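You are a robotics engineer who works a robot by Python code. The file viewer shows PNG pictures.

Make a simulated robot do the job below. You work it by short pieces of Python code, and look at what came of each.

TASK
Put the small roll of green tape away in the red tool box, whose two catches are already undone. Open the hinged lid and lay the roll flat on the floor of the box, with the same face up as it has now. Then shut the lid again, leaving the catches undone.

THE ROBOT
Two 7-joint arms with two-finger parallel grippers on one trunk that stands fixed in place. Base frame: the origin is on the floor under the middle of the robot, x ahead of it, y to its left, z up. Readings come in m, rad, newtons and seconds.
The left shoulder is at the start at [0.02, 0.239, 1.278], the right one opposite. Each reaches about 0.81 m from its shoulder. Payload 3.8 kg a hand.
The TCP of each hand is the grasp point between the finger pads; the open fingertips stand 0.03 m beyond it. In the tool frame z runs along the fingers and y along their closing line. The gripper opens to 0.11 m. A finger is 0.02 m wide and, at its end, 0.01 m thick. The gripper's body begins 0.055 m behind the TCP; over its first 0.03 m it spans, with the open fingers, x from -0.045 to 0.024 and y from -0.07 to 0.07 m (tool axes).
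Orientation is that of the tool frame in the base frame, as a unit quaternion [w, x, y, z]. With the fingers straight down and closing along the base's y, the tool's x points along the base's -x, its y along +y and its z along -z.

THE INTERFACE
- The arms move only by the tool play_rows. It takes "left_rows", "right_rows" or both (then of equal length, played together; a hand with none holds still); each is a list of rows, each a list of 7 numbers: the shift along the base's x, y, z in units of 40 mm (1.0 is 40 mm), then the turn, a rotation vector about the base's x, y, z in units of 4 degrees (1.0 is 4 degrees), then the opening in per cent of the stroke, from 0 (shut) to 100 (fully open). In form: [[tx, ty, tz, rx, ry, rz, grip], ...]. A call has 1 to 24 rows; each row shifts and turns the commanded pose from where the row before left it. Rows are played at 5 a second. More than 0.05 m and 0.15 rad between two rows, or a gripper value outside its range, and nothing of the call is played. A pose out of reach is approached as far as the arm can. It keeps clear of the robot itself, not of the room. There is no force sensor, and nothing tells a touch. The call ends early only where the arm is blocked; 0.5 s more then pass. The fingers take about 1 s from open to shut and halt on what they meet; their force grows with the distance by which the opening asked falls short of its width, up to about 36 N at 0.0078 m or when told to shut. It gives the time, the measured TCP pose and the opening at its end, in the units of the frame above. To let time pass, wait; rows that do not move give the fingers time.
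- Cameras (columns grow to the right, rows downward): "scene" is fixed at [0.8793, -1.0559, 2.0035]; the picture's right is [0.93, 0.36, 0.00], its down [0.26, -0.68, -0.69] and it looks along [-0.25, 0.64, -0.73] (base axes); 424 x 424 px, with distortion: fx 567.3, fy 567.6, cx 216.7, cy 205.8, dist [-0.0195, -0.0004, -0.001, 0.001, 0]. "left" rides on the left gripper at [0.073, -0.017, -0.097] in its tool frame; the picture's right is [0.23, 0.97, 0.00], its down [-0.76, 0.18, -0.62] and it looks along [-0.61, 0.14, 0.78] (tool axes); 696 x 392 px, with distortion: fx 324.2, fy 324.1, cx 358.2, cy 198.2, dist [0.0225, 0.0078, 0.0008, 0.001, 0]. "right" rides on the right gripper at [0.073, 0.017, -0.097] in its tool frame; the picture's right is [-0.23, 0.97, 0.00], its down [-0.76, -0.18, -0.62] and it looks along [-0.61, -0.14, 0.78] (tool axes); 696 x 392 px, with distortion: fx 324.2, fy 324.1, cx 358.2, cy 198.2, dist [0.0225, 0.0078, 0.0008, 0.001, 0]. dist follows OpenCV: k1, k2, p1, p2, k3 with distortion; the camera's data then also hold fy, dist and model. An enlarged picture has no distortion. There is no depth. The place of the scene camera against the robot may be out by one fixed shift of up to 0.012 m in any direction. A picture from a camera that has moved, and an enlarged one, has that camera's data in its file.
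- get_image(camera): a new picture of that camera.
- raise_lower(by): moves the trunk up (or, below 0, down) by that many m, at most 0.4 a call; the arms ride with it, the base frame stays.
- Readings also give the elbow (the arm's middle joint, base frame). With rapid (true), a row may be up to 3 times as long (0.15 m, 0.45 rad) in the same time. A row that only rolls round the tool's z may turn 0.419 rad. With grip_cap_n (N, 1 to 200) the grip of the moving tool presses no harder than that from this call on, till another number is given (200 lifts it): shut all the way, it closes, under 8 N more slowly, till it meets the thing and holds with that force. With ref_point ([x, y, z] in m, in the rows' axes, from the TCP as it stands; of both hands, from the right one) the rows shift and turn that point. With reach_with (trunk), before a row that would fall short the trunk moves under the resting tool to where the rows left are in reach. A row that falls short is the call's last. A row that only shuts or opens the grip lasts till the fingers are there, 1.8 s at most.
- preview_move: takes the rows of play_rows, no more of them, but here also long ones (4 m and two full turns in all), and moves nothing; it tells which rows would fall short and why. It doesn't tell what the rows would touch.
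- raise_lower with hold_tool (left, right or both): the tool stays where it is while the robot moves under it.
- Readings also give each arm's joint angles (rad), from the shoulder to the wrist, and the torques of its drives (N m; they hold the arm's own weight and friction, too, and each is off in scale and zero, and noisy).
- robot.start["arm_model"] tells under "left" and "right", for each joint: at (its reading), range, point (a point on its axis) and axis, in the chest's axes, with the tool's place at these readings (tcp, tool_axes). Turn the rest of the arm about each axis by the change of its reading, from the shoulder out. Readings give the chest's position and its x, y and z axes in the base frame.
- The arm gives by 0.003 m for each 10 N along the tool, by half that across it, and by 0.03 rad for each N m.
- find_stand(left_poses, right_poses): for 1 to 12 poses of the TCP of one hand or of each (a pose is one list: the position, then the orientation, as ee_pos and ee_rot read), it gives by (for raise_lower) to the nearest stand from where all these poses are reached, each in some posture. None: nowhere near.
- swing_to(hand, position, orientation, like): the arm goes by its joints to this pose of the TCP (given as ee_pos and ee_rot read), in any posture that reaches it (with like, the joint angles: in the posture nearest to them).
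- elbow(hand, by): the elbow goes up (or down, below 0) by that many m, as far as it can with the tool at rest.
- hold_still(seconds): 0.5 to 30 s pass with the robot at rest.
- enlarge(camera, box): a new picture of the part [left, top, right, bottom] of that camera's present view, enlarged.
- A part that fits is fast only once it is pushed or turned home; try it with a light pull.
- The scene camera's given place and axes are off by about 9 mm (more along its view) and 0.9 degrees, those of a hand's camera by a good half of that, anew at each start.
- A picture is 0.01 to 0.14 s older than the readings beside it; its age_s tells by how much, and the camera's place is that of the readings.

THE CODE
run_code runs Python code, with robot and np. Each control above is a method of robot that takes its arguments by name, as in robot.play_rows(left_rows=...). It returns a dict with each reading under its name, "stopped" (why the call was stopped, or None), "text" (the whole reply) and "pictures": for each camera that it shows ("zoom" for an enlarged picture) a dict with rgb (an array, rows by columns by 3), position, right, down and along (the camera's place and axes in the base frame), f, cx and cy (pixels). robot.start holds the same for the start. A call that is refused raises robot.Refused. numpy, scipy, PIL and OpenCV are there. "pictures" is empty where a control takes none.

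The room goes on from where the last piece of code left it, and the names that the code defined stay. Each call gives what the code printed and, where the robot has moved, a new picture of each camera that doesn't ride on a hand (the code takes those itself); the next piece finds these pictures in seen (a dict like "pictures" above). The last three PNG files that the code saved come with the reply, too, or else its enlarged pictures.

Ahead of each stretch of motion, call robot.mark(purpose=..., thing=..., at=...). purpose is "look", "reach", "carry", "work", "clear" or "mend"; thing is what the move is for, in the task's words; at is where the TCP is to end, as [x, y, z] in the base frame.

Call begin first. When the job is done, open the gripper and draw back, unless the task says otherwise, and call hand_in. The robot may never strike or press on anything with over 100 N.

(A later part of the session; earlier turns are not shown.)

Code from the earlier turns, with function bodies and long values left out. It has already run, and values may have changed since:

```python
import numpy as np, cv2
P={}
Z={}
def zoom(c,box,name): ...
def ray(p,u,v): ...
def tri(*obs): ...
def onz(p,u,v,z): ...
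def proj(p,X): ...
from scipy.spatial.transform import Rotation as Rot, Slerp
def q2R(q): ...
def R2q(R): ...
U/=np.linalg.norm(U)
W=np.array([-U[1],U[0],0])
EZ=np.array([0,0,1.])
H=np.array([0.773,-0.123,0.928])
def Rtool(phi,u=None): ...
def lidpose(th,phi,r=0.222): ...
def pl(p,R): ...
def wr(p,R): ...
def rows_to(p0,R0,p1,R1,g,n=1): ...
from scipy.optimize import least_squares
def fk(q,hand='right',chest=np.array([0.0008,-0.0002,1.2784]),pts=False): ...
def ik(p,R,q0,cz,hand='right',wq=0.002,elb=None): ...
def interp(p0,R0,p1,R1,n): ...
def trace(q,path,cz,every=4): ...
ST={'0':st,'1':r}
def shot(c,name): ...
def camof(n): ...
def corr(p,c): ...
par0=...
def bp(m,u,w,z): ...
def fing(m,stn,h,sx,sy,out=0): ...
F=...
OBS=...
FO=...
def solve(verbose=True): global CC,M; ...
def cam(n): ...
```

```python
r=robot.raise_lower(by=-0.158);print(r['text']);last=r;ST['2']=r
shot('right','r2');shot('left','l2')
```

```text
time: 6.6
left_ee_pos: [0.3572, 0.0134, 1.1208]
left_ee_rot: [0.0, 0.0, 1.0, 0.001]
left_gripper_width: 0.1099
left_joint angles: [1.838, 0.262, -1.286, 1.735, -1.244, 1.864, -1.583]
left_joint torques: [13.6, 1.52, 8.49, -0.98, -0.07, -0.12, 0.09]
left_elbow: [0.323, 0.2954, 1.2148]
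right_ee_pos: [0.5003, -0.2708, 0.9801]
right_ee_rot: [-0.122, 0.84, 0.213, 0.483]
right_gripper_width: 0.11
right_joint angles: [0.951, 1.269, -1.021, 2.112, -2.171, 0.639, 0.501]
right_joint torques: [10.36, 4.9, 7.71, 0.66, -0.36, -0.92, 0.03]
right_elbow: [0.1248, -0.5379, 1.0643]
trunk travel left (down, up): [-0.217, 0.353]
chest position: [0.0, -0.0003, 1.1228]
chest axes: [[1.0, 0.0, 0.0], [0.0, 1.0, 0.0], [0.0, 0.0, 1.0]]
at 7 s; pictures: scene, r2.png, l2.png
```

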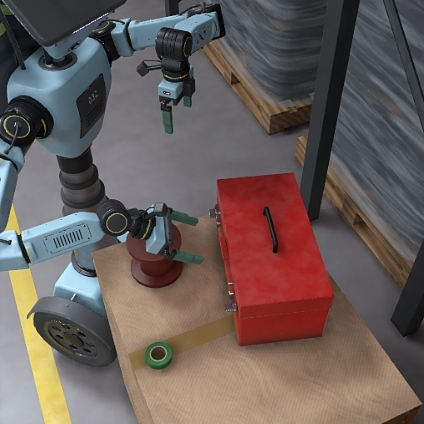

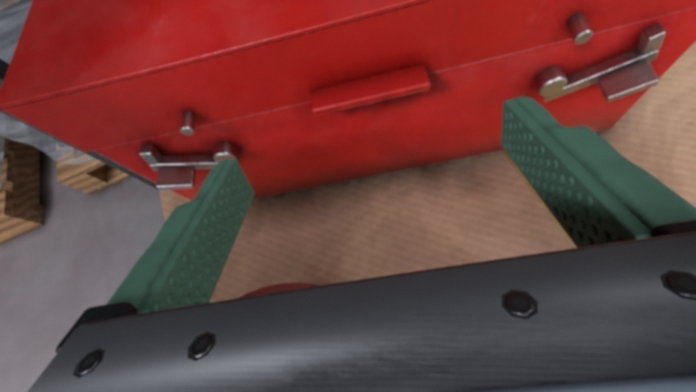

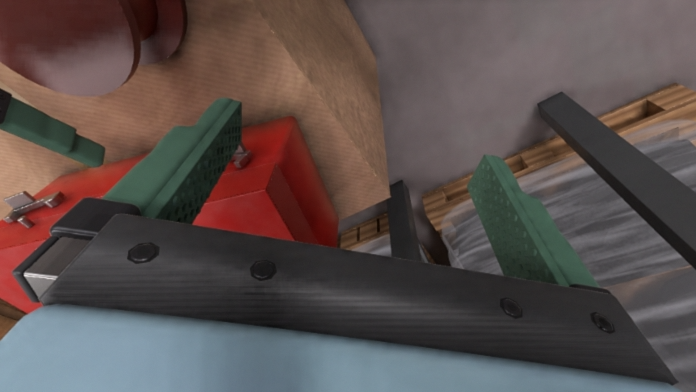

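```python
zoom('right',[295,45,455,135],'r2_lip')
zoom('right',[0,60,260,206],'r2_l')
zoom('scene',[150,190,250,290],'s2_g')
for f in ('lif','lof','lin','lon'): print(f,proj(cam('r2_lip'),F[f](M)))
for f in ('B','B_','pf'): print(f,proj(cam('r2_l'),F[f](M)))
for sx in (1,-1): print(proj(cam('s2_g'),fing(M,'2','right',sx,-1)))
```

```text
r2_lip (390, 696, 3) {'position': array([ 0.4678, -0.3071,  1.092 ]), 'right': array([ 0.3648, -0.91  , -0.1971]), 'down': array([-0.8944, -0.2837, -0.3457]), 'along': array([ 0.2587,  0.3025, -0.9173]), 'f': 1410.5, 'cx': 275.3, 'cy': 663.7, 'age_s': 0.116}
r2_l (390, 696, 3) {'position': array([ 0.4678, -0.3071,  1.092 ]), 'right': array([ 0.3648, -0.91  , -0.1971]), 'down': array([-0.8944, -0.2837, -0.3457]), 'along': array([ 0.2587,  0.3025, -0.9173]), 'f': 869.0, 'cx': 943.3, 'cy': 368.7, 'age_s': 0.116}
s2_g (424, 424, 3) {'position': array([ 0.8793, -1.0559,  2.0035]), 'right': array([0.934 , 0.3573, 0.    ]), 'down': array([ 0.2598, -0.6793, -0.6863]), 'along': array([-0.2452,  0.641 , -0.7273]), 'f': 2403.2, 'cx': 282.8, 'cy': 66.9, 'age_s': 0.123}
lif [ 73.3334 210.5273]
lof [ 80.3127 294.6631]
lin [572.0894  91.7913]
lon [594.6155 176.5888]
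B [  1.3258 140.1651]
B_ [223.0478 252.3729]
pf [489.397  196.8573]
[204.5276 132.2874]
[188.5653 153.1391]
at 7 s; pictures: r2_lip.png, r2_l.png, s2_g.png
```

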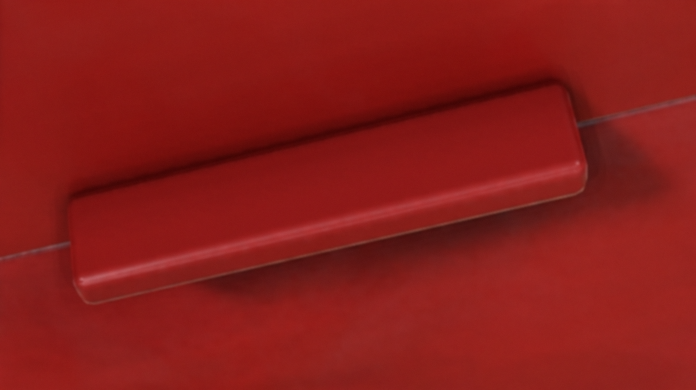

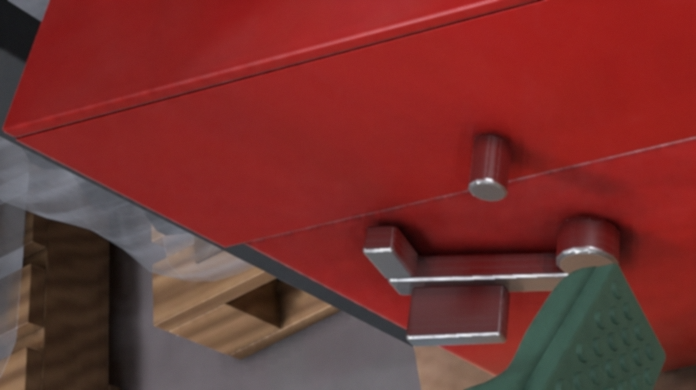

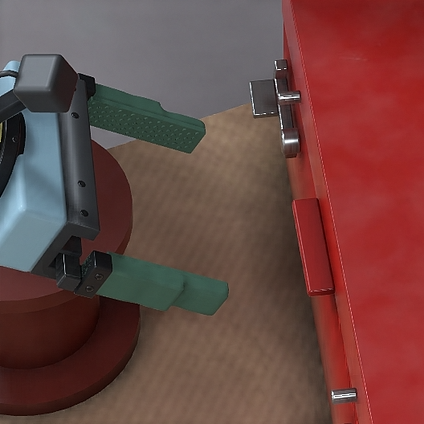

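```python
zoom('right',[490,0,696,150],'r2_r')
print(proj(cam('r2_r'),F['pn'](M)))
zoom('left',[200,100,400,260],'l2_c')
for f in ('B','B_','D'): print(f,proj(cam('l2_c'),F[f](M)))
```

```text
r2_r (390, 696, 3) {'position': array([ 0.4678, -0.3071,  1.092 ]), 'right': array([ 0.3648, -0.91  , -0.1971]), 'down': array([-0.8944, -0.2837, -0.3457]), 'along': array([ 0.2587,  0.3025, -0.9173]), 'f': 848.8, 'cx': -225.6, 'cy': 512.2, 'age_s': 0.116}
[359.4627 104.5659]
l2_c (390, 696, 3) {'position': array([ 0.2836, -0.0041,  1.2172]), 'right': array([-0.2278,  0.9737, -0.0019]), 'down': array([0.7616, 0.1794, 0.6228]), 'along': array([ 0.6067,  0.1404, -0.7824]), 'f': 790.4, 'cx': 489.0, 'cy': 239.0, 'age_s': 0.113}
B [268.2702 221.4829]
B_ [293.6117 154.4141]
D [433.6363 508.9799]
at 7 s; pictures: r2_r.png, l2_c.png
```

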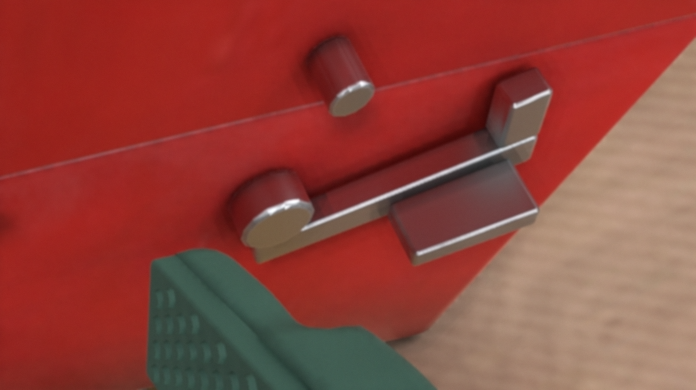

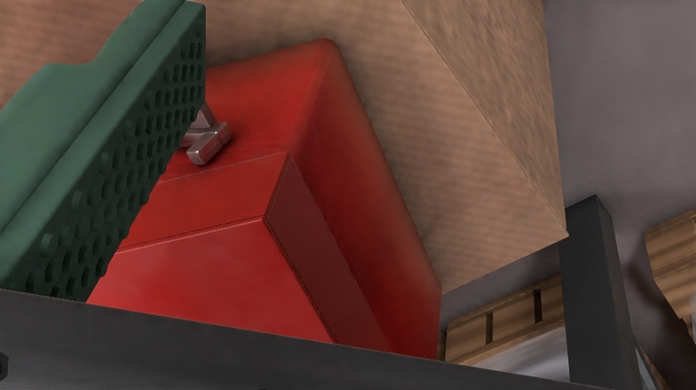

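```python
OBS+=[('lif','r2_lip',68,196,3),('lof','r2_lip',74,283,3),('lin','r2_lip',567,80,3),('lon','r2_lip',588,163,3),
('B','r2_l',2,131,2),('B_','r2_l',222,247,2),('pf','r2_l',488,189,1.5),('pn','r2_r',351,98,1.5),('B','l2_c',264,219,2),('B_','l2_c',289,152,2)]
FO+=[('2','right',1,-1,'s2_g',207,131,3),('2','right',-1,-1,'s2_g',191,154,3)]
par0['lt']=0.006;par0['z0']=-0.175;par0['ov']=0.003
F['lbf']=lambda m:bp(m,-m['D']/2-m['lp'],m['lw'],-m['lz']-m['lt'])
F['lbn']=lambda m:bp(m,-m['D']/2-m['lp'],-m['lw'],-m['lz']-m['lt'])
F['fA']=lambda m:bp(m,-m['D']/2+m['ov'],-m['L']/2+m['ov'],m['z0'])
F['fB']=lambda m:bp(m,-m['D']/2+m['ov'],m['L']/2-m['ov'],m['z0'])
F['fC']=lambda m:bp(m,m['D']/2-m['ov'],-m['L']/2+m['ov'],m['z0'])
OBS+=[('lbf','r2_lip',88,307,3),('lbn','r2_lip',586,190,3),('fA','zs_end',62,314,4),('fC','zs_end',333,283,4),('fB','l2_c',330,37,4),('fA','zr_b',116,200,4),('fB','zr_box',446,30,3),('fA','r2_r',427,333,5)]
solve()
print('lip',bp(M,-M['D']/2-M['lp'],0,-M['lz']-M['lt']/2),'table',M['zt']+M['z0'])
```

```text
lin r1_lip [-3.  -5.2]
pf r1_cl [ 1.1 -2.9]
pn r2_r [4.1 0.5]
cost 30.34762062259591 171
{'bx': (0.6746, 0.001), 'by': (-0.1794, 0.0006), 'yaw': (0.4985, 0.0026), 'zt': (0.9765, 0.0015), 'L': (0.3975, 0.0011), 'D': (0.2067, 0.001), 'hl': (0.0486, 0.0006), 'lw': (0.0345, 0.0002), 'lp': (0.0146, 0.0005), 'lz': (0.0403, 0.0007), 'pw': (0.1112, 0.0006), 'pz': (0.0352, 0.0009), 'pp': (0.0131, 0.0006), 'hw': (0.0598, 0.0007), 'tx': (0.5122, 0.0013), 'ty': (-0.4965, 0.0008), 'tz': (0.8215, 0.0024), 'fw': (0.0097, 0.0004), 'fz': (0.0286, 0.001), 'fy': (0.0561, 0.0007), 'lt': (0.0051, 0.0007), 'z0': (-0.1747, 0.0019), 'ov': (0.0024, 0.0008)}
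{'s': array([ 0.0009,  0.0016, -0.0078,  0.0066, -0.0051, -0.0006]), 'r': array([-0.0038,  0.0021,  0.0071,  0.018 ,  0.0032,  0.002 ]), 'l': array([-0.002 ,  0.0041, -0.0022, -0.0016, -0.0169, -0.002 ])}
lip [ 0.571  -0.2358  0.9337] table 0.8018186988133258
at 7 s; pictures: none, as the robot has not moved
```

```python
def frame():
    global U,W,H,RF
    U=np.array([np.cos(M['yaw']),np.sin(M['yaw']),0]);W=np.array([-U[1],U[0],0])
    H=bp(M,M['D']/2,0,-M['hl']);RF=M['D']
frame()
TL=M['hl']-M['lz']-M['lt']/2
print(H,TL)
def lp(th,phi,n,t,a,b):
    # TCP pose with the lid point (n out of the front face, t above the lip's mid plane) at a behind the finger tip and b along tool x
    T=np.radians(th);N=-np.cos(T)*U+np.sin(T)*EZ;Tt=np.sin(T)*U+np.cos(T)*EZ
    X=H+(RF+n)*N+(TL+t)*Tt;R=Rtool(phi)
    return X-(0.03-a)*R[:,2]-b*R[:,0],R
def cur(h='right'): return np.array(last[h+'_ee_pos']),q2R(last[h+'_ee_rot'])
def mkrows(path,g,start):
    p,R=start;rows=[]
    g=[g]*len(path) if np.isscalar(g) else g
    for (p1,R1),gg in zip(path,g):
        d=(p1-p);rv=Rot.from_matrix(R1@R.T).as_rotvec()
        assert np.linalg.norm(d)<=0.05 and np.linalg.norm(rv)<=0.15,(np.linalg.norm(d),np.linalg.norm(rv))
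        rows.append([*map(float,d/0.04),*map(float,np.degrees(rv)/4),float(gg)]);p,R=p1,R1
    return rows
def ease(n):
    s=np.linspace(0,1,n+1)[1:];return 0.5*s+0.5*(3*s*s-2*s**3)
def line(a,b,n):
    sl=Slerp([0,1],Rot.from_matrix([a[1],b[1]]))
    return [(a[0]+(b[0]-a[0])*s,sl(s).as_matrix()) for s in ease(n)]
def play(path,g,start=None,**kw):
    global last,CMD
    r=robot.play_rows(right_rows=mkrows(path,g,start or cur()),**kw);last=r;CMD=path[-1]
    p,R=cur()
    print('stopped',r['stopped'],'t',r['time'],'pos',p,'err',(p-path[-1][0]).round(4),np.degrees(Rot.from_matrix(R@path[-1][1].T).as_rotvec()).round(2),'w',r['right_gripper_width'])
    print(' q',r['right_joint angles'],'tau',r['right_joint torques'],'elbow',r['right_elbow'],'chest',r['chest position'])
    return r
tgt=lp(0,20,0.0100+0.003,0,0.0048,-0.0015)
print(tgt[0])
path=line(cur(),tgt,6)
print(robot.preview_move(right_rows=mkrows(path,82,cur()))['text'])
robot.mark(purpose='reach',thing='lid of the red tool box',at=list(map(float,tgt[0])))
r=play(path,list(np.linspace(97,82,6)));ST['3']=r
shot('right','r3');zoom('scene',[185,205,255,275],'s3_g');zoom('right',[220,70,540,250],'r3_z')
```

```text
[ 0.7654 -0.13    0.9279] 0.005737047260297425
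[ 0.5521 -0.2461  0.9437]
every row is in reach
stopped None t 8.1 pos [ 0.5513 -0.2461  0.9427] err [-0.0008  0.     -0.001 ] [-0.15 -0.37  0.25] w 0.09
 q [0.794, 1.08, -0.972, 1.929, -2.487, 0.428, 0.597] tau [11.81, 5.56, 8.1, 2.08, -0.32, -0.77, 0.05] elbow [0.1561, -0.5118, 1.0159] chest [0.0, -0.0003, 1.1228]
s3_g (424, 424, 3) {'position': array([ 0.8793, -1.0559,  2.0035]), 'right': array([0.934 , 0.3573, 0.    ]), 'down': array([ 0.2598, -0.6793, -0.6863]), 'along': array([-0.2452,  0.641 , -0.7273]), 'f': 3433.9, 'cx': 191.9, 'cy': 5.0, 'age_s': 0.121}
r3_z (390, 696, 3) {'position': array([ 0.5006, -0.2925,  1.0442]), 'right': array([ 0.4032, -0.8904, -0.2111]), 'down': array([-0.8237, -0.2527, -0.5076]), 'along': array([ 0.3986,  0.3785, -0.8353]), 'f': 703.0, 'cx': 302.0, 'cy': 277.2, 'age_s': 0.113}
at 8 s; pictures: scene, r3.png, s3_g.png, r3_z.png
```

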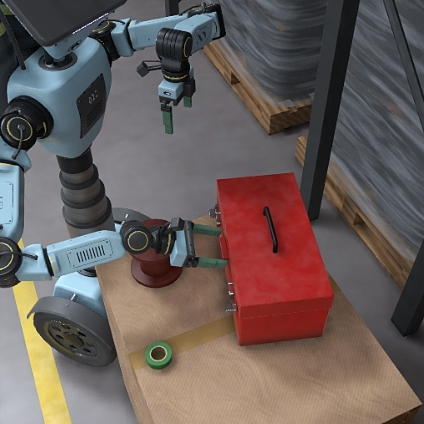

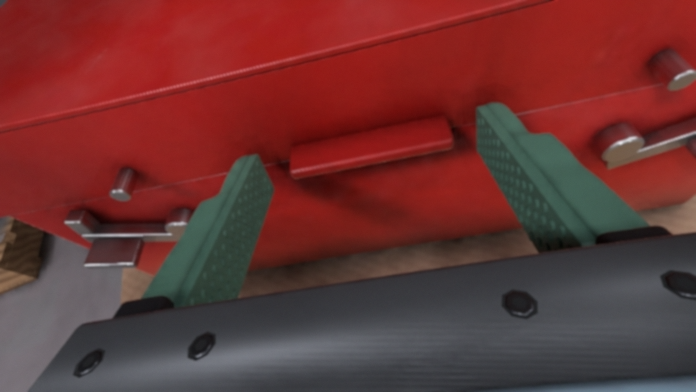

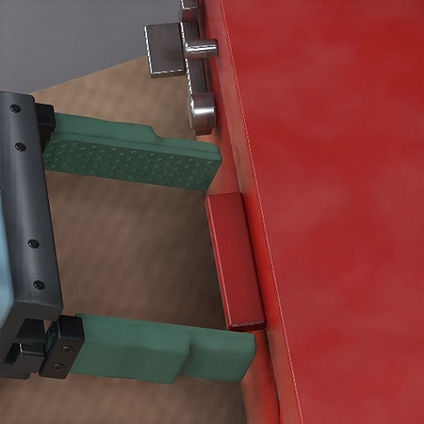

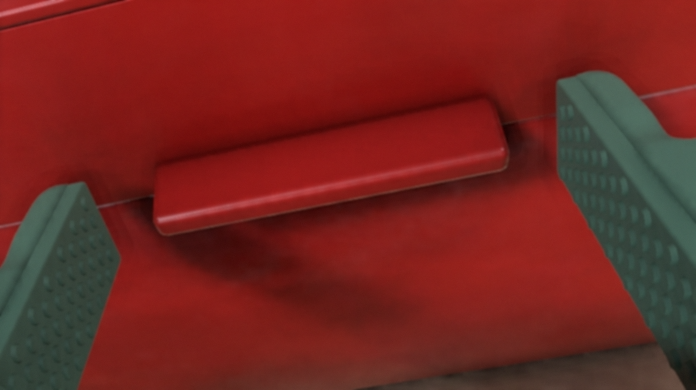

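```python
def fing(m,stn,h,sx,sy,out=0):
    s=ST[stn];return np.array(s[h+'_ee_pos'])+q2R(s[h+'_ee_rot'])@np.array([sx*m['fw'],sy*(m['fy']-0.055+s[h+'_gripper_width']/2+out),m['fz']])
for f in ('lif','lof','lin','lon','lbn'): print(f,proj(cam('r3_z'),F[f](M)),proj(cam('s3_g'),F[f](M)))
for sx in (1,-1):
  for sy in (1,-1): print(sx,sy,proj(cam('r3_z'),fing(M,'3','right',sx,sy)),proj(cam('s3_g'),fing(M,'3','right',sx,sy)))
OBS+=[('lif','r3_z',155,164,2),('lof','r3_z',153,223,2),('lin','r3_z',490,96,2),('lon','r3_z',510,154,2),
('lif','s3_g',241,193,2),('lof','s3_g',205,196,2),('lon','s3_g',227,326,2),('lin','s3_g',264,323,2),('lbn','s3_g',227,333,3)]
FO+=[('3','right',1,-1,'r3_z',85,181,3),('3','right',-1,-1,'r3_z',122,258,3),('3','right',1,1,'r3_z',556,78,3),('3','right',-1,1,'r3_z',557,174,3),
('3','right',1,-1,'s3_g',222,160,3),('3','right',-1,-1,'s3_g',206,193,3)]
solve();frame()
def tolid(X,th=0):
    T=np.radians(th);N=-np.cos(T)*U+np.sin(T)*EZ;Tt=np.sin(T)*U+np.cos(T)*EZ
    d=X-H;return np.array([d@N-RF,d@Tt-TL,d@W])*1000
TL=M['hl']-M['lz']-M['lt']/2
for sx in (1,-1):
  for sy in (1,-1): print(sx,sy,tolid(fing(M,'3','right',sx,sy)))
```

```text
lif [154.0042 164.6717] [243.56   191.9516]
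lof [151.0284 220.1668] [208.4132 195.5018]
lin [490.3608  94.2984] [267.7263 322.9062]
lon [507.9888 149.48  ] [231.3815 326.7011]
lbn [507.1103 167.5066] [231.3173 334.6313]
1 1 [561.2545  80.3772] [255.748  336.6681]
1 -1 [ 83.4429 183.5968] [223.1075 162.3289]
-1 1 [562.2739 173.6622] [238.905  367.3426]
-1 -1 [121.053  261.0811] [207.3027 193.1767]
lin r1_lip [-3.4 -5.6]
pf r1_cl [ 0.8 -3.1]
T zs_t [-6.7 -0.8]
pn r2_r [4.3 0.5]
1 right 1 -1 r1_cl [-0.2 -9.6]
1 right 1 1 r1_cr [-9.9 -7.8]
cost 35.011083563350816 201
{'bx': (0.6755, 0.0007), 'by': (-0.179, 0.0005), 'yaw': (0.4996, 0.0025), 'zt': (0.9752, 0.001), 'L': (0.3978, 0.001), 'D': (0.2072, 0.0009), 'hl': (0.0485, 0.0006), 'lw': (0.0344, 0.0002), 'lp': (0.015, 0.0004), 'lz': (0.0402, 0.0006), 'pw': (0.1113, 0.0006), 'pz': (0.0352, 0.0008), 'pp': (0.0131, 0.0006), 'hw': (0.0599, 0.0007), 'tx': (0.5134, 0.0011), 'ty': (-0.4966, 0.0008), 'tz': (0.8197, 0.0019), 'fw': (0.0098, 0.0003), 'fz': (0.0292, 0.0007), 'fy': (0.0553, 0.0004), 'lt': (0.0046, 0.0006), 'z0': (-0.1747, 0.0019), 'ov': (0.0024, 0.0008)}
{'s': array([-0.0007,  0.0011, -0.0092,  0.0057, -0.0034, -0.0028]), 'r': array([-0.0035,  0.0019,  0.0083,  0.0178,  0.0033,  0.0011]), 'l': array([-0.002 ,  0.0035, -0.0016, -0.0023, -0.0157, -0.0027])}
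1 1 [  6.6435   9.5849 -44.6565]
1 -1 [ 6.9284  9.0922 46.0358]
-1 1 [ 13.2608  -8.8494 -44.7774]
-1 -1 [13.5457 -9.3421 45.9148]
at 8 s; pictures: none, as the robot has not moved
```

```python
A0,B0=0.0052,-0.0015
tgt=lp(0,20,0.0101,0,A0,B0);print(tgt[0]-cur()[0],(tgt[0]-cur()[0])@U)
path=line(cur(),tgt,2)+[tgt]
r=play(path,[76,70,0],grip_cap_n=16);ST['4']=r
for sx in (1,-1):
  for sy in (1,-1): print(sx,sy,tolid(fing(M,'4','right',sx,sy)))
zoom('scene',[185,205,255,275],'s4_g');zoom('right',[220,70,540,250],'r4_z')
```

```text
[ 0.0044  0.0017 -0.0001] 0.004662079200361059
stopped None t 9.8 pos [ 0.5553 -0.2444  0.9431] err [-0.0004 -0.      0.0005] [ 0.14  0.2  -0.23] w 0.0698
 q [0.806, 1.063, -0.976, 1.913, -2.473, 0.44, 0.592] tau [12.96, 5.67, 7.79, 2.29, -0.19, -0.93, 0.08] elbow [0.1591, -0.5099, 1.0112] chest [0.0, -0.0003, 1.1227]
1 1 [  2.6075   9.4124 -35.1952]
1 -1 [ 2.3228  9.6788 35.2978]
-1 1 [  9.3403  -8.9802 -35.0985]
-1 -1 [ 9.0556 -8.7138 35.3945]
s4_g (424, 424, 3) {'position': array([ 0.8793, -1.0559,  2.0035]), 'right': array([0.934 , 0.3573, 0.    ]), 'down': array([ 0.2598, -0.6793, -0.6863]), 'along': array([-0.2452,  0.641 , -0.7273]), 'f': 3433.9, 'cx': 191.9, 'cy': 5.0, 'age_s': 0.122}
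r4_z (390, 696, 3) {'position': array([ 0.5066, -0.2902,  1.0452]), 'right': array([ 0.3947, -0.8926, -0.2178]), 'down': array([-0.8305, -0.2452, -0.5   ]), 'along': array([ 0.3929,  0.3783, -0.8382]), 'f': 703.0, 'cx': 302.0, 'cy': 277.2, 'age_s': 0.114}
at 10 s; pictures: scene, s4_g.png, r4_z.png
```

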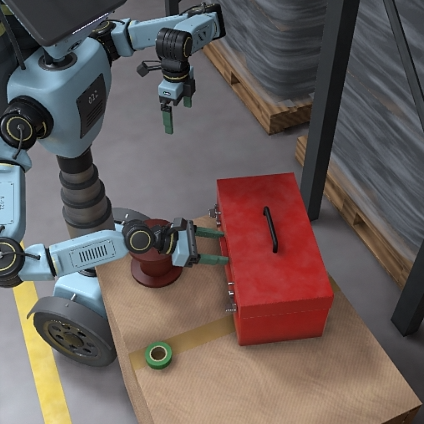

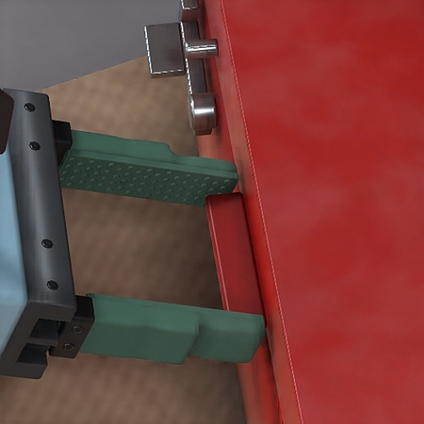

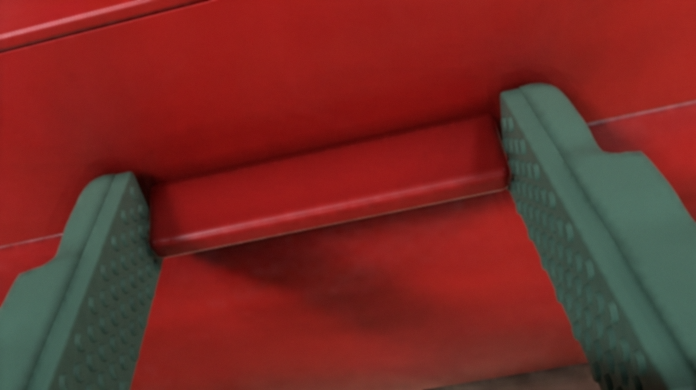

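```python
def sm(x): x=np.clip(x,0,1);return 3*x*x-2*x**3
def arc(th): return lp(th,20,0.0101+0.0007*sm(th/60),0,A0,B0)
full=[arc(t) for t in np.arange(4,93,4)]
print(robot.preview_move(right_rows=mkrows(full,0,cur()))['text'])
robot.mark(purpose='work',thing='lid of the red tool box',at=list(map(float,arc(92)[0])))
path=[arc(t) for t in 45*ease(11)]
r=play(path,0);ST['5']=r
zoom('scene',[185,130,355,360],'s5');zoom('right',[220,70,540,250],'r5_z');shot('right','r5')
```

```text
every row is in reach
stopped None t 12.4 pos [ 0.6147 -0.2125  1.0938] err [-0.0002 -0.0004 -0.0011] [-0.13  0.06  0.  ] w 0.07
 q [1.267, 0.897, -1.03, 1.747, -2.103, 0.73, 0.396] tau [16.38, 1.82, 8.71, 0.04, -0.69, -1.15, 0.06] elbow [0.2346, -0.4718, 1.0668] chest [-0.0002, 0.0006, 1.1193]
s5 (424, 424, 3) {'position': array([ 0.8793, -1.0559,  2.0035]), 'right': array([0.934 , 0.3573, 0.    ]), 'down': array([ 0.2598, -0.6793, -0.6863]), 'along': array([-0.2452,  0.641 , -0.7273]), 'f': 1044.0, 'cx': 113.6, 'cy': 139.3, 'age_s': 0.107}
r5_z (390, 696, 3) {'position': array([ 0.5639, -0.259 ,  1.1968]), 'right': array([ 0.3986, -0.8917, -0.2144]), 'down': array([-0.8286, -0.25  , -0.5009]), 'along': array([ 0.393 ,  0.3774, -0.8385]), 'f': 703.0, 'cx': 302.0, 'cy': 277.2, 'age_s': 0.099}
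at 12 s; pictures: scene, s5.png, r5_z.png, r5.png
```

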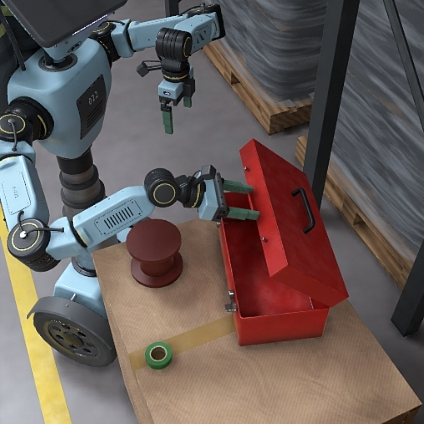

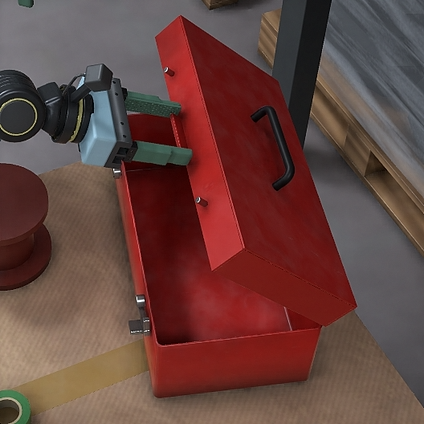

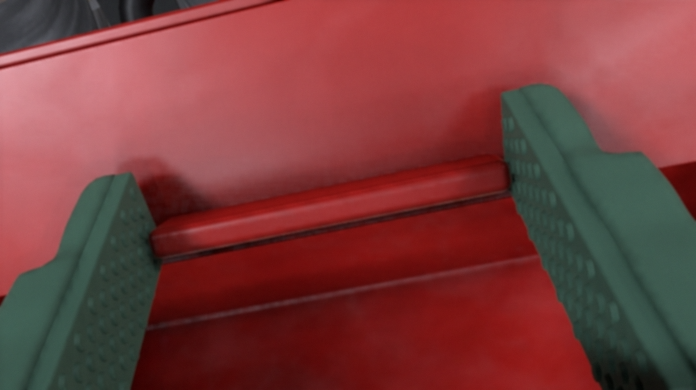

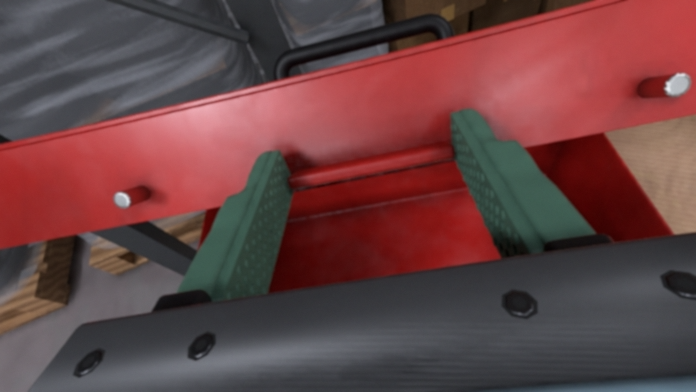

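```python
zoom('scene',[225,260,355,355],'s5_end');zoom('scene',[205,160,285,240],'s5_g')
def lidX(X,th,d=(0,0)):
    Hh=H+d[0]*U+d[1]*EZ
    return Hh+Rot.from_rotvec(W*np.radians(th)).as_matrix()@(X-Hh)
for f in ('A','A_','C','C_','fA','fC'): print(f,proj(cam('s5_end'),lidX(F[f](M),45) if f[0]!='f' else F[f](M)))
for f in ('lof','lon','lbf','lbn'): print(f,proj(cam('r5_z'),lidX(F[f](M),45)))
for f in ('pf','pn'): print(f,proj(cam('r5'),lidX(F[f](M),45)))
```

```text
s5_end (424, 424, 3) {'position': array([ 0.8793, -1.0559,  2.0035]), 'right': array([0.934 , 0.3573, 0.    ]), 'down': array([ 0.2598, -0.6793, -0.6863]), 'along': array([-0.2452,  0.641 , -0.7273]), 'f': 1846.0, 'cx': -27.1, 'cy': -119.7, 'age_s': 0.107}
s5_g (424, 424, 3) {'position': array([ 0.8793, -1.0559,  2.0035]), 'right': array([0.934 , 0.3573, 0.    ]), 'down': array([ 0.2598, -0.6793, -0.6863]), 'along': array([-0.2452,  0.641 , -0.7273]), 'f': 3006.5, 'cx': 62.0, 'cy': 242.5, 'age_s': 0.107}
A [208.9418  69.1846]
A_ [150.258  108.5703]
C [400.3565 179.7852]
C_ [343.8788 213.6127]
fA [ 45.6809 338.1631]
fC [315.205  306.4808]
lof [143.0811 216.2295]
lon [504.4195 142.3084]
lbf [149.0473 239.218 ]
lbn [508.1592 167.5404]
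pf [120.7644 191.5932]
pn [675.6013  74.0581]
at 12 s; pictures: s5_end.png, s5_g.png
```

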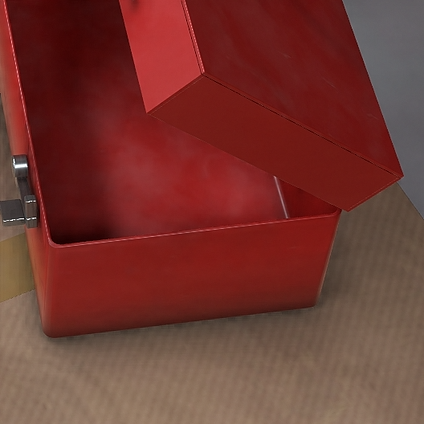

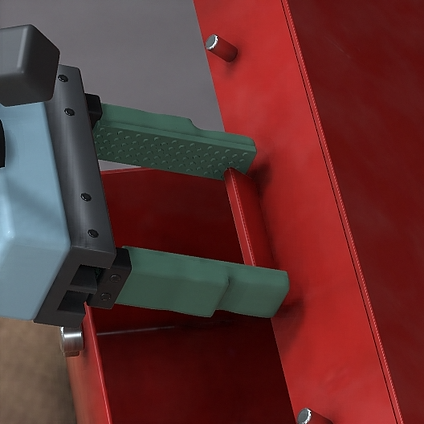

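```python
O5=[('A','s5_end',204,75,1.5),('A_','s5_end',146,113,1.5),('C','s5_end',403,176,1.5),('C_','s5_end',347,211,1.5),
('lof','r5_z',150,232,4),('lon','r5_z',511,160,4),('lbf','r5_z',155,258,4),('lbn','r5_z',511,187,4),('pf','r5',123,199,1.5),('pn','r5',677,85,2),
('pf','s5_g',211,42,2),('pn','s5_g',305,417,2),('B','s5',182,15,1.5),('B_','s5',155,38,1.5)]
def fitlid(O,th0):
    cs={n:cam(n) for _,n,*_ in O}
    def f(x): return np.concatenate([(proj(cs[n],lidX(F[k](M),x[0],x[1:3])+x[3]*W)-[u,v])/s for k,n,u,v,s in O]+[x[1:]/0.01])
    s=least_squares(f,[th0,0,0,0],x_scale=[1,.003,.003,.003],loss='soft_l1');print(s.x,s.fun.round(1));return s.x
x5=fitlid(O5,45)
def seat(stn,x):
    s=ST[stn];p=np.array(s['right_ee_pos']);R=q2R(s['right_ee_rot'])
    for n in (0,0.005,0.010,0.015):
        X=lidX(H-(RF+n)*U+TL*EZ,x[0],x[1:3]);d=R.T@(X-p);print('n',n,'a',round(30-d[2]*1000,1),'b',round(d[0]*1000,1))
seat('4',[0,0,0]);seat('5',x5)
```

```text
[43.2226  0.004  -0.0017 -0.0003] [-0.3 -2.4  0.4 -1.  -0.   0.8  0.4  0.5 -0.2  0.6 -0.4  0.6  0.1 -0.2
  0.5  0.1  0.5  0.3  0.3 -0.3  1.3  0.4 -0.2 -0.6 -0.9 -0.   0.4 -0.6
  0.4 -0.2 -0. ]
n 0 a -4.8 b 1.7
n 0.005 a -0.1 b -0.0
n 0.01 a 4.6 b -1.8
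n 0.015 a 9.3 b -3.5
n 0 a -3.0 b -7.7
n 0.005 a 1.6 b -5.7
n 0.01 a 6.2 b -3.7
n 0.015 a 10.8 b -1.8
at 12 s; pictures: none, as the robot has not moved
```

```python
H0,RF0,TL0=H.copy(),RF,TL
H=H0+x5[1]*U+x5[2]*EZ;RF=RF0+x5[1];TL=TL0-x5[2]
A1,B1=0.0062,-0.0037
def arc(th): return lp(th,20,0.0101,0,A1,B1)
print(arc(43.2)[0]-cur()[0])
path=[arc(t) for t in 43.4+(93-43.4)*ease(12)]
print(robot.preview_move(right_rows=mkrows(path,0,cur()))['text'])
r=play(path,0);ST['6']=r
zoom('scene',[185,110,395,360],'s6');zoom('right',[220,70,540,250],'r6_z');shot('right','r6')
```

```text
[-0.0002  0.0002 -0.0001]
every row is in reach
stopped None t 15.2 pos [ 0.7701 -0.1262  1.1562] err [ 0.0018  0.0021 -0.001 ] [ 0.   -0.07  0.07] w 0.07
 q [1.567, 0.241, -1.016, 0.695, -1.834, 0.698, -0.183] tau [21.76, -0.8, 5.2, 3.39, 0.62, -1.02, -0.08] elbow [0.3377, -0.2886, 1.1338] chest [0.0003, 0.0005, 1.1193]
s6 (424, 424, 3) {'position': array([ 0.8793, -1.0559,  2.0035]), 'right': array([0.934 , 0.3573, 0.    ]), 'down': array([ 0.2598, -0.6793, -0.6863]), 'along': array([-0.2452,  0.641 , -0.7273]), 'f': 960.0, 'cx': 87.5, 'cy': 162.0, 'age_s': 0.109}
r6_z (390, 696, 3) {'position': array([ 0.7206, -0.173 ,  1.2587]), 'right': array([ 0.3996, -0.8915, -0.213 ]), 'down': array([-0.8262, -0.2496, -0.5051]), 'along': array([ 0.3972,  0.3778, -0.8363]), 'f': 703.0, 'cx': 302.0, 'cy': 277.2, 'age_s': 0.101}
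at 15 s; pictures: scene, s6.png, r6_z.png, r6.png
```

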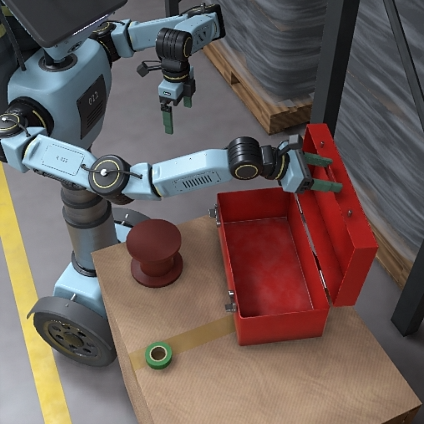

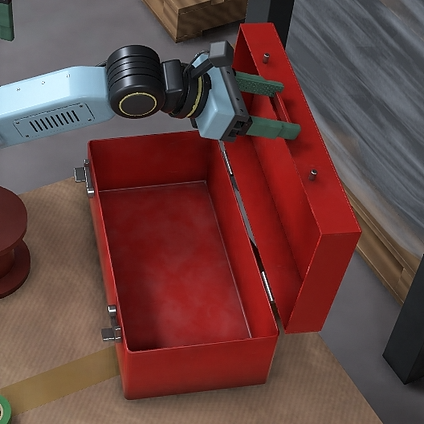

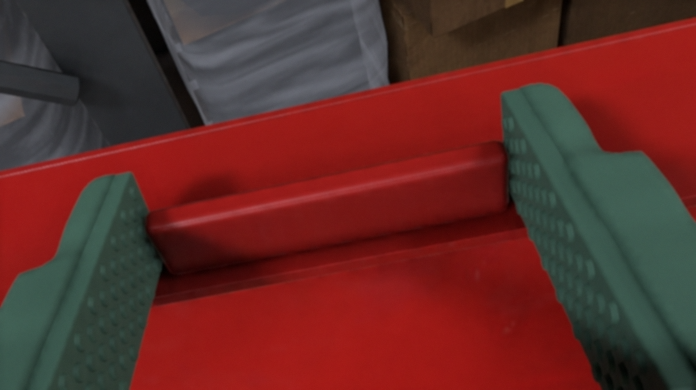

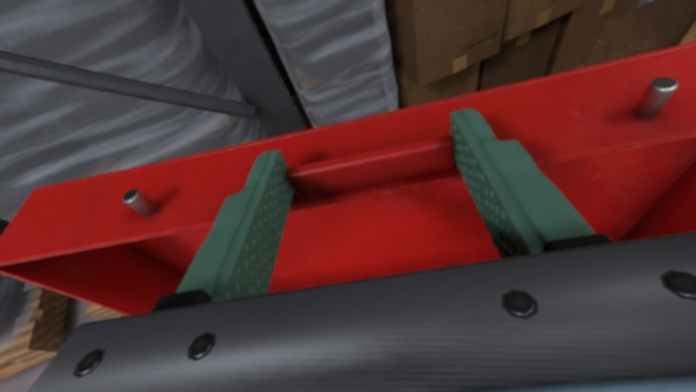

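```python
zoom('scene',[225,220,385,355],'s6_end');zoom('scene',[205,170,325,290],'s6_in')
def lidX(X,th,d=(0,0)):
    Hh=H+d[0]*U+d[1]*EZ
    return Hh+Rot.from_rotvec(W*np.radians(th)).as_matrix()@(X-Hh)
for f in ('A','A_','C','C_','fA','fC'): print(f,proj(cam('s6_end'),lidX(F[f](M),93.5) if f[0]!='f' else F[f](M)))
for f in ('lof','lon','lbf','lbn'): print(f,proj(cam('r6_z'),lidX(F[f](M),93.5)))
for f in ('pf','pn','B','B_'): print(f,proj(cam('r6'),lidX(F[f](M),93.5)))
```

```text
s6_end (424, 424, 3) {'position': array([ 0.8793, -1.0559,  2.0035]), 'right': array([0.934 , 0.3573, 0.    ]), 'down': array([ 0.2598, -0.6793, -0.6863]), 'along': array([-0.2452,  0.641 , -0.7273]), 'f': 1499.3, 'cx': -22.0, 'cy': -4.6, 'age_s': 0.109}
s6_in (424, 424, 3) {'position': array([ 0.8793, -1.0559,  2.0035]), 'right': array([0.934 , 0.3573, 0.    ]), 'down': array([ 0.2598, -0.6793, -0.6863]), 'along': array([-0.2452,  0.641 , -0.7273]), 'f': 2002.9, 'cx': 41.3, 'cy': 126.4, 'age_s': 0.109}
A [405.1177 103.7542]
A_ [343.6529 107.7159]
C [341.119  259.5661]
C_ [286.4843 263.8556]
fA [ 37.1118 367.2711]
fC [256.0162 341.5392]
lof [147.592  222.2167]
lon [505.6374 149.9087]
lbf [146.0463 240.354 ]
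lbn [511.7789 167.8188]
pf [131.7451 198.8771]
pn [665.6496  89.1414]
B [ 34.4138 190.3545]
B_ [-20.5365 267.98  ]
at 15 s; pictures: s6_end.png, s6_in.png
```

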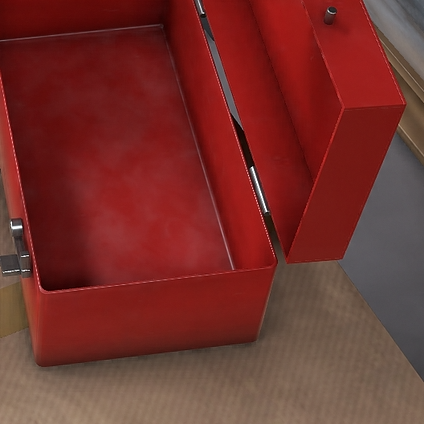

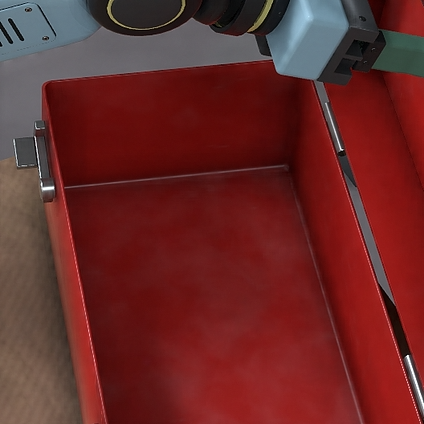

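```python
O6=[('A','s6_end',406,104,1.5),('A_','s6_end',342,108,1.5),('C','s6_end',342,260,1.5),('C_','s6_end',286,263,1.5),
('lof','r6_z',147,213,4),('lon','r6_z',503,139,4),('pf','r6',130,196,1.5),('pn','r6',664,84,2),('B','r6',35,187,2)]
x6=fitlid(O6,93.5)
seat('6',x6)
C0=bp(M,0,0,0)
def tobox(X): d=X-C0;return np.array([d@U,d@W,X[2]])
def onplane(p,u,v,P0,N):
    o,d=ray(p,u,v);return o+d*((P0-o)@N)/(d@N)
c=cam('s6_in')
for wall in (0.193,0.195):
  for uv in [(64,187),(288,167),(44,83),(272,61)]: print(uv,tobox(onplane(c,*uv,C0+wall*W,W)))
c=cam('s6_end')
for uv in [(41,291),(277,266),(40,366),(256,341)]: print(uv,tobox(onplane(c,*uv,C0-0.1965*W,W)))
```

```text
[93.893   0.0004  0.0006  0.    ] [ 0.6 -0.6  2.3 -0.8 -0.6 -0.6  0.3  0.1 -0.2  0.3  0.2  0.5  0.8 -0.3
  0.3  0.4 -0.3  0.5  0.   0.1  0. ]
n 0 a 3.3 b -11.6
n 0.005 a 4.7 b -6.8
n 0.01 a 6.1 b -2.0
n 0.015 a 7.5 b 2.8
(64, 187) [-0.0856  0.193   0.8084]
(288, 167) [0.0987 0.193  0.8061]
(44, 83) [-0.1019  0.193   0.9292]
(272, 61) [0.0749 0.193  0.9301]
(64, 187) [-0.0853  0.195   0.8062]
(288, 167) [0.0993 0.195  0.8039]
(44, 83) [-0.1016  0.195   0.9272]
(272, 61) [0.0755 0.195  0.9281]
(41, 291) [-0.1014 -0.1965  0.926 ]
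(277, 266) [ 0.1027 -0.1965  0.9234]
(40, 366) [-0.0986 -0.1965  0.8021]
(256, 341) [ 0.101  -0.1965  0.8014]
at 15 s; pictures: none, as the robot has not moved
```

```python
robot.mark(purpose='clear',thing='lid of the red tool box',at=list(map(float,cur()[0])))
c=cur()
r=play([c],[85]);ST['7']=r
zoom('scene',[185,110,405,360],'s7');zoom('scene',[235,220,405,355],'s7_end');shot('right','r7')
```

```text
stopped None t 15.8 pos [ 0.771  -0.1263  1.1563] err [ 0.0009 -0.0001  0.0001] [ 0.06  0.02 -0.09] w 0.0938
 q [1.566, 0.244, -1.016, 0.7, -1.834, 0.698, -0.18] tau [22.44, -0.64, 4.91, 2.27, 0.14, -0.96, -0.07] elbow [0.3366, -0.2912, 1.1315] chest [0.0001, 0.0006, 1.1193]
s7 (424, 424, 3) {'position': array([ 0.8793, -1.0559,  2.0035]), 'right': array([0.934 , 0.3573, 0.    ]), 'down': array([ 0.2598, -0.6793, -0.6863]), 'along': array([-0.2452,  0.641 , -0.7273]), 'f': 960.0, 'cx': 79.0, 'cy': 162.0, 'age_s': 0.126}
s7_end (424, 424, 3) {'position': array([ 0.8793, -1.0559,  2.0035]), 'right': array([0.934 , 0.3573, 0.    ]), 'down': array([ 0.2598, -0.6793, -0.6863]), 'along': array([-0.2452,  0.641 , -0.7273]), 'f': 1410.3, 'cx': -45.6, 'cy': 8.1, 'age_s': 0.126}
at 16 s; pictures: scene, s7.png, s7_end.png, r7.png
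```

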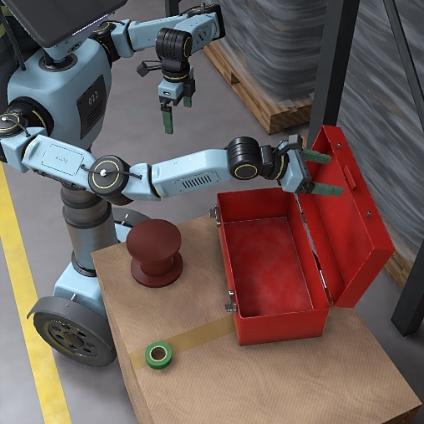

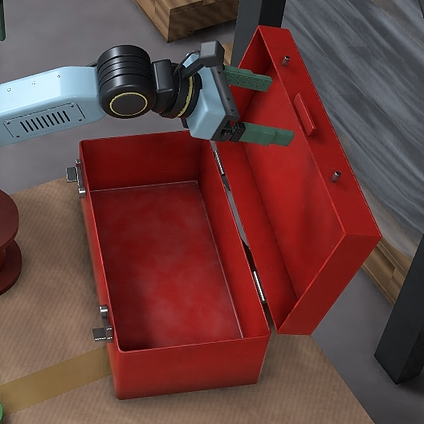

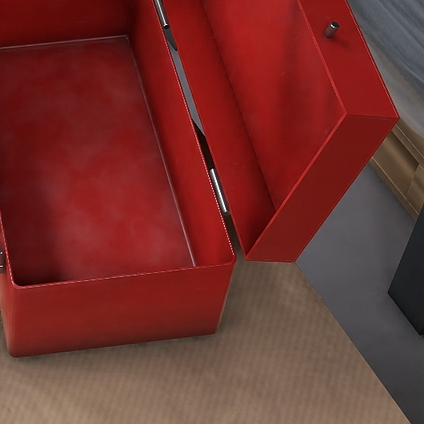

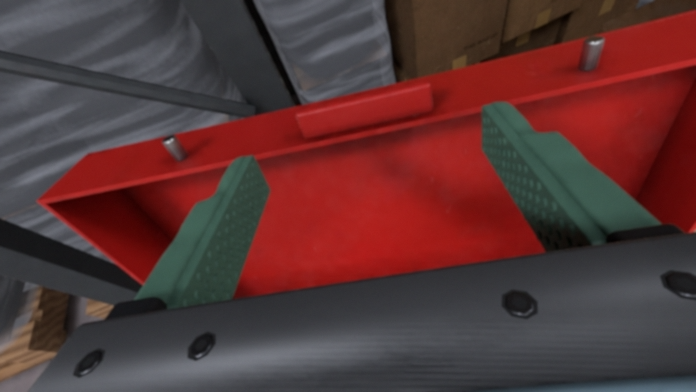

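```python
O7=[('A','s7_end',400,118,1.5),('A_','s7_end',346,113,1.5),('C','s7_end',295,262,1.5),('C_','s7_end',244,260,1.5),
('pf','r7',169,140,1.5),('pn','r7',597,41,2),('B','r7',88,154,2),('B_','r7',37,201,2)]
x7=fitlid(O7,105)
zoom('scene',[235,220,405,355],'s7_end2');zoom('right',[260,50,480,174],'r7_z')
print(np.abs(Z['s7_end2']['rgb'].astype(float)-Z['s7_end']['rgb']).mean())
for ph in (20,15,10,5,0):
    p,R=lp(x7[0],ph,0.0101,0,0.007,-0.002);w=wr(p,R)
    print(ph,p,np.linalg.norm(w-[0.0201,-0.2382,1.1193]),robot.preview_move(right_rows=rows_to(*cur(),p,R,85))['text'])
```

```text
[105.1211   0.0004   0.0007  -0.0005] [ 0.2 -0.2  1.2  0.4 -1.1  0.4  1.   0.3  0.1  0.2 -0.1  0.3 -0.6 -0.
 -0.7  0.1  0.   0.1 -0. ]
s7_end2 (424, 424, 3) {'position': array([ 0.8793, -1.0559,  2.0035]), 'right': array([0.934 , 0.3573, 0.    ]), 'down': array([ 0.2598, -0.6793, -0.6863]), 'along': array([-0.2452,  0.641 , -0.7273]), 'f': 1410.3, 'cx': -45.6, 'cy': 8.1, 'age_s': 0.126}
r7_z (390, 696, 3) {'position': array([ 0.7201, -0.1735,  1.2587]), 'right': array([ 0.3994, -0.8916, -0.2131]), 'down': array([-0.8264, -0.2494, -0.5048]), 'along': array([ 0.397 ,  0.3778, -0.8365]), 'f': 1022.4, 'cx': 311.3, 'cy': 465.5, 'age_s': 0.118}
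0.7984250771330248
20 [ 0.8088 -0.1063  1.1463] 0.6403006068003846 right hand would fall short: row 1 (row 1: the arm is stretched; short by 0.019 m and 0.0 rad; no clear posture reaches the last pose from here; with reach_with the robot looks for a place from which the rows are in reach)
15 [ 0.8081 -0.1066  1.1445] 0.6328019257424098 right hand would fall short: row 1 (row 1: the arm is stretched; short by 0.012 m and 0.017 rad; no clear posture reaches the last pose from here; with reach_with the robot looks for a place from which the rows are in reach)
10 [ 0.8076 -0.1069  1.1426] 0.6271379384658805 right hand would fall short: row 1 (row 1: the arm is stretched; short by 0.005 m and 0.017 rad; the last pose is in reach with the trunk moved by 0.05 m; with reach_with the robot looks for a place from which the rows are in reach)
5 [ 0.8072 -0.1071  1.1406] 0.6234022204116005 every row is in reach
0 [ 0.807  -0.1073  1.1386] 0.6216581335998398 every row is in reach
at 16 s; pictures: scene, s7_end2.png, r7_z.png
```

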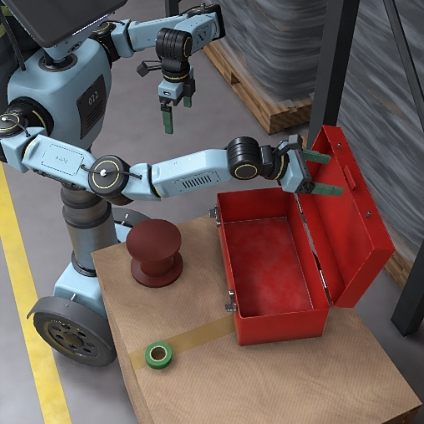

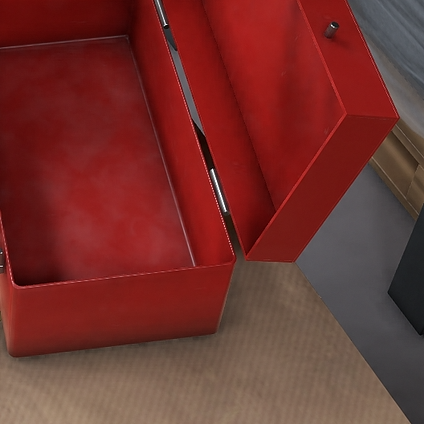

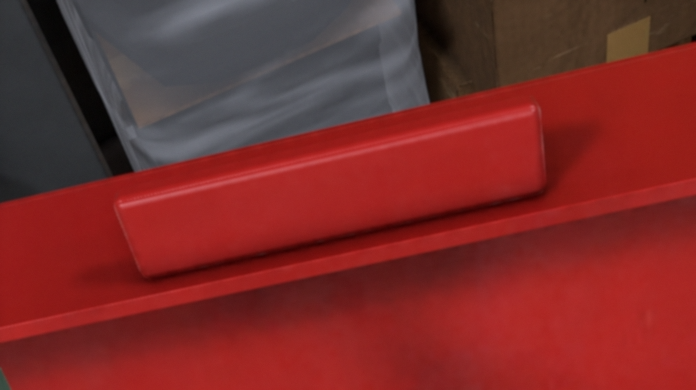

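```python
def spline(pts,R0,R1,n,rfrac=(0,1)):
    from scipy.interpolate import make_interp_spline
    pts=np.array(pts);k=len(pts)-1
    from math import comb
    def bez(s): return sum(comb(k,i)*s**i*(1-s)**(k-i)*pts[i] for i in range(k+1))
    ss=np.linspace(0,1,300);Q=np.array([bez(s) for s in ss]);d=np.r_[0,np.cumsum(np.linalg.norm(np.diff(Q,axis=0),axis=1))];d/=d[-1]
    sl=Slerp([0,1],Rot.from_matrix([R0,R1]))
    return [(bez(np.interp(e,d,ss)),sl(float(np.clip((e-rfrac[0])/(rfrac[1]-rfrac[0]),0,1))).as_matrix()) for e in ease(n)]
ZT=M['zt']+M['z0']
RG=Rtool(78)
def tapepose(xy,ztip):
    # the pads' middle line crosses the roll's axis 7 mm above the tips
    X=np.array([xy[0],xy[1],ztip+0.007]);return X-(0.03-0.007/np.sin(np.radians(78)))*RG[:,2]
pg=tapepose([M['tx'],M['ty']],ZT+0.0055);pre=pg-0.065*RG[:,2]
print(ZT,pg,pre)
c=cur()
path=spline([c[0],c[0]-0.10*U-0.02*W,pre+np.array([0.01,0.03,0.15]),pre],c[1],RG,17,(0.03,0.9))
for p,R in path: print(tobox(p+0.03*R[:,2]).round(3),end=' ')
print(robot.preview_move(right_rows=mkrows(path,85,c))['text'])
robot.mark(purpose='reach',thing='small roll of green tape',at=list(map(float,pg)))
r=play(path,85);ST['8']=r
shot('right','r8');zoom('scene',[115,290,205,380],'s8')
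```

```text
0.8004578009270902 [ 0.5092 -0.4989  0.8353] [ 0.4973 -0.5054  0.8989]
[ 0.119 -0.004  1.145] [ 0.095 -0.012  1.14 ] [ 0.068 -0.021  1.133] [ 0.037 -0.033  1.124] [ 0.005 -0.047  1.113] [-0.03  -0.062  1.099] [-0.065 -0.078  1.084] [-0.101 -0.095  1.066] [-0.136 -0.111  1.047] [-0.17  -0.128  1.027] [-0.202 -0.144  1.005] [-0.232 -0.159  0.982] [-0.257 -0.172  0.958] [-0.278 -0.183  0.934] [-0.293 -0.192  0.91 ] [-0.302 -0.198  0.888] [-0.306 -0.201  0.87 ] every row is in reach
stopped None t 19.7 pos [ 0.4953 -0.5083  0.8981] err [-0.002  -0.0029 -0.0008] [ 0.47  0.16 -0.17] w 0.0938
 q [1.227, 1.183, -1.196, 1.304, -1.62, 1.396, -0.41] tau [12.77, 4.97, 7.11, 0.6, -0.02, -0.34, 0.07] elbow [0.1619, -0.5289, 1.0833] chest [0.0014, 0.0002, 1.123]
s8 (424, 424, 3) {'position': array([ 0.8793, -1.0559,  2.0035]), 'right': array([0.934 , 0.3573, 0.    ]), 'down': array([ 0.2598, -0.6793, -0.6863]), 'along': array([-0.2452,  0.641 , -0.7273]), 'f': 2656.4, 'cx': 478.3, 'cy': -394.7, 'age_s': 0.111}
at 20 s; pictures: scene, r8.png, s8.png
```

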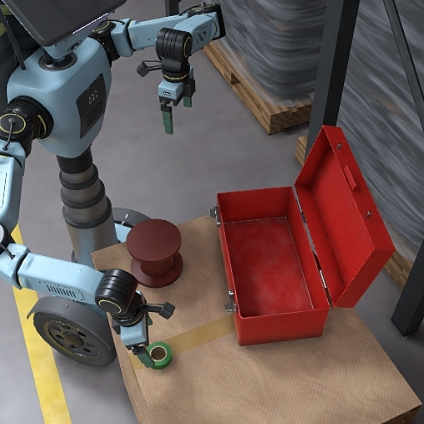

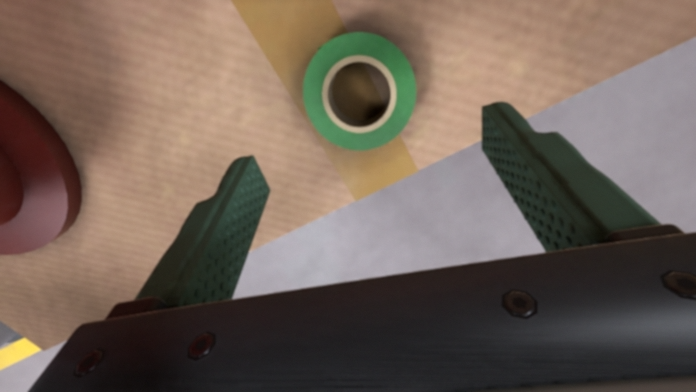

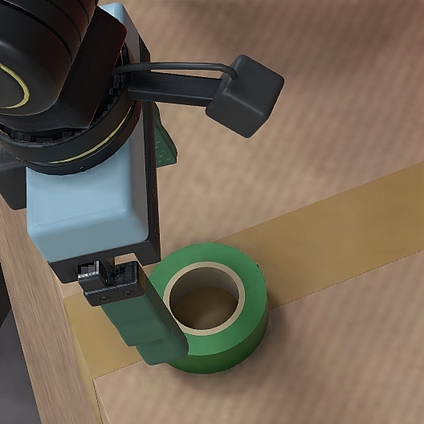

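```python
p=zoom('right',[250,20,470,165],'r8_z')
def ringpts(n):
    im=Z[n]['rgb'].astype(int);g=((im[...,1]-im[...,0]>25)&(im[...,1]-im[...,2]>12)).astype(np.uint8)
    g=cv2.morphologyEx(g,cv2.MORPH_OPEN,np.ones((3,3)))
    cs,h=cv2.findContours(g,cv2.RETR_CCOMP,cv2.CHAIN_APPROX_NONE)
    inner=[c for c,hh in zip(cs,h[0]) if hh[3]>=0];c=max(inner,key=len)
    return c[::3,0].astype(float)
def circ(X):
    A=np.c_[2*X[:,:2],np.ones(len(X))];s=np.linalg.lstsq(A,(X[:,:2]**2).sum(1),rcond=None)[0];return s[:2],np.sqrt(s[2]+s[0]**2+s[1]**2)
for n in ('r8_z','zr_t','zs_t'):
    pts=ringpts(n);c=cam(n)
    for z in (0.816,0.820,0.824): print(n,z,circ(np.array([onz(c,u,v,z) for u,v in pts])))
```

```text
r8_z (390, 696, 3) {'position': array([ 0.5487, -0.501 ,  1.0098]), 'right': array([ 0.2706, -0.9612, -0.054 ]), 'down': array([-0.853 , -0.2654,  0.4494]), 'along': array([-0.4463, -0.0755, -0.8917]), 'f': 876.4, 'cx': 343.3, 'cy': 478.9, 'age_s': 0.104}
r8_z 0.816 (array([ 0.5138, -0.4973]), np.float64(0.020918106267758415))
r8_z 0.82 (array([ 0.5144, -0.4974]), np.float64(0.02047171187047669))
r8_z 0.824 (array([ 0.5151, -0.4974]), np.float64(0.02002531747317703))
zr_t 0.816 (array([ 0.515 , -0.4975]), np.float64(0.020882735809684565))
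zr_t 0.82 (array([ 0.5132, -0.4966]), np.float64(0.02074055196118283))
zr_t 0.824 (array([ 0.5115, -0.4957]), np.float64(0.020598368112655446))
zs_t 0.816 (array([ 0.5138, -0.4942]), np.float64(0.020562670639800742))
zs_t 0.82 (array([ 0.515 , -0.4962]), np.float64(0.020493748755183384))
zs_t 0.824 (array([ 0.5162, -0.4981]), np.float64(0.02042482687056697))
at 20 s; pictures: r8_z.png
```

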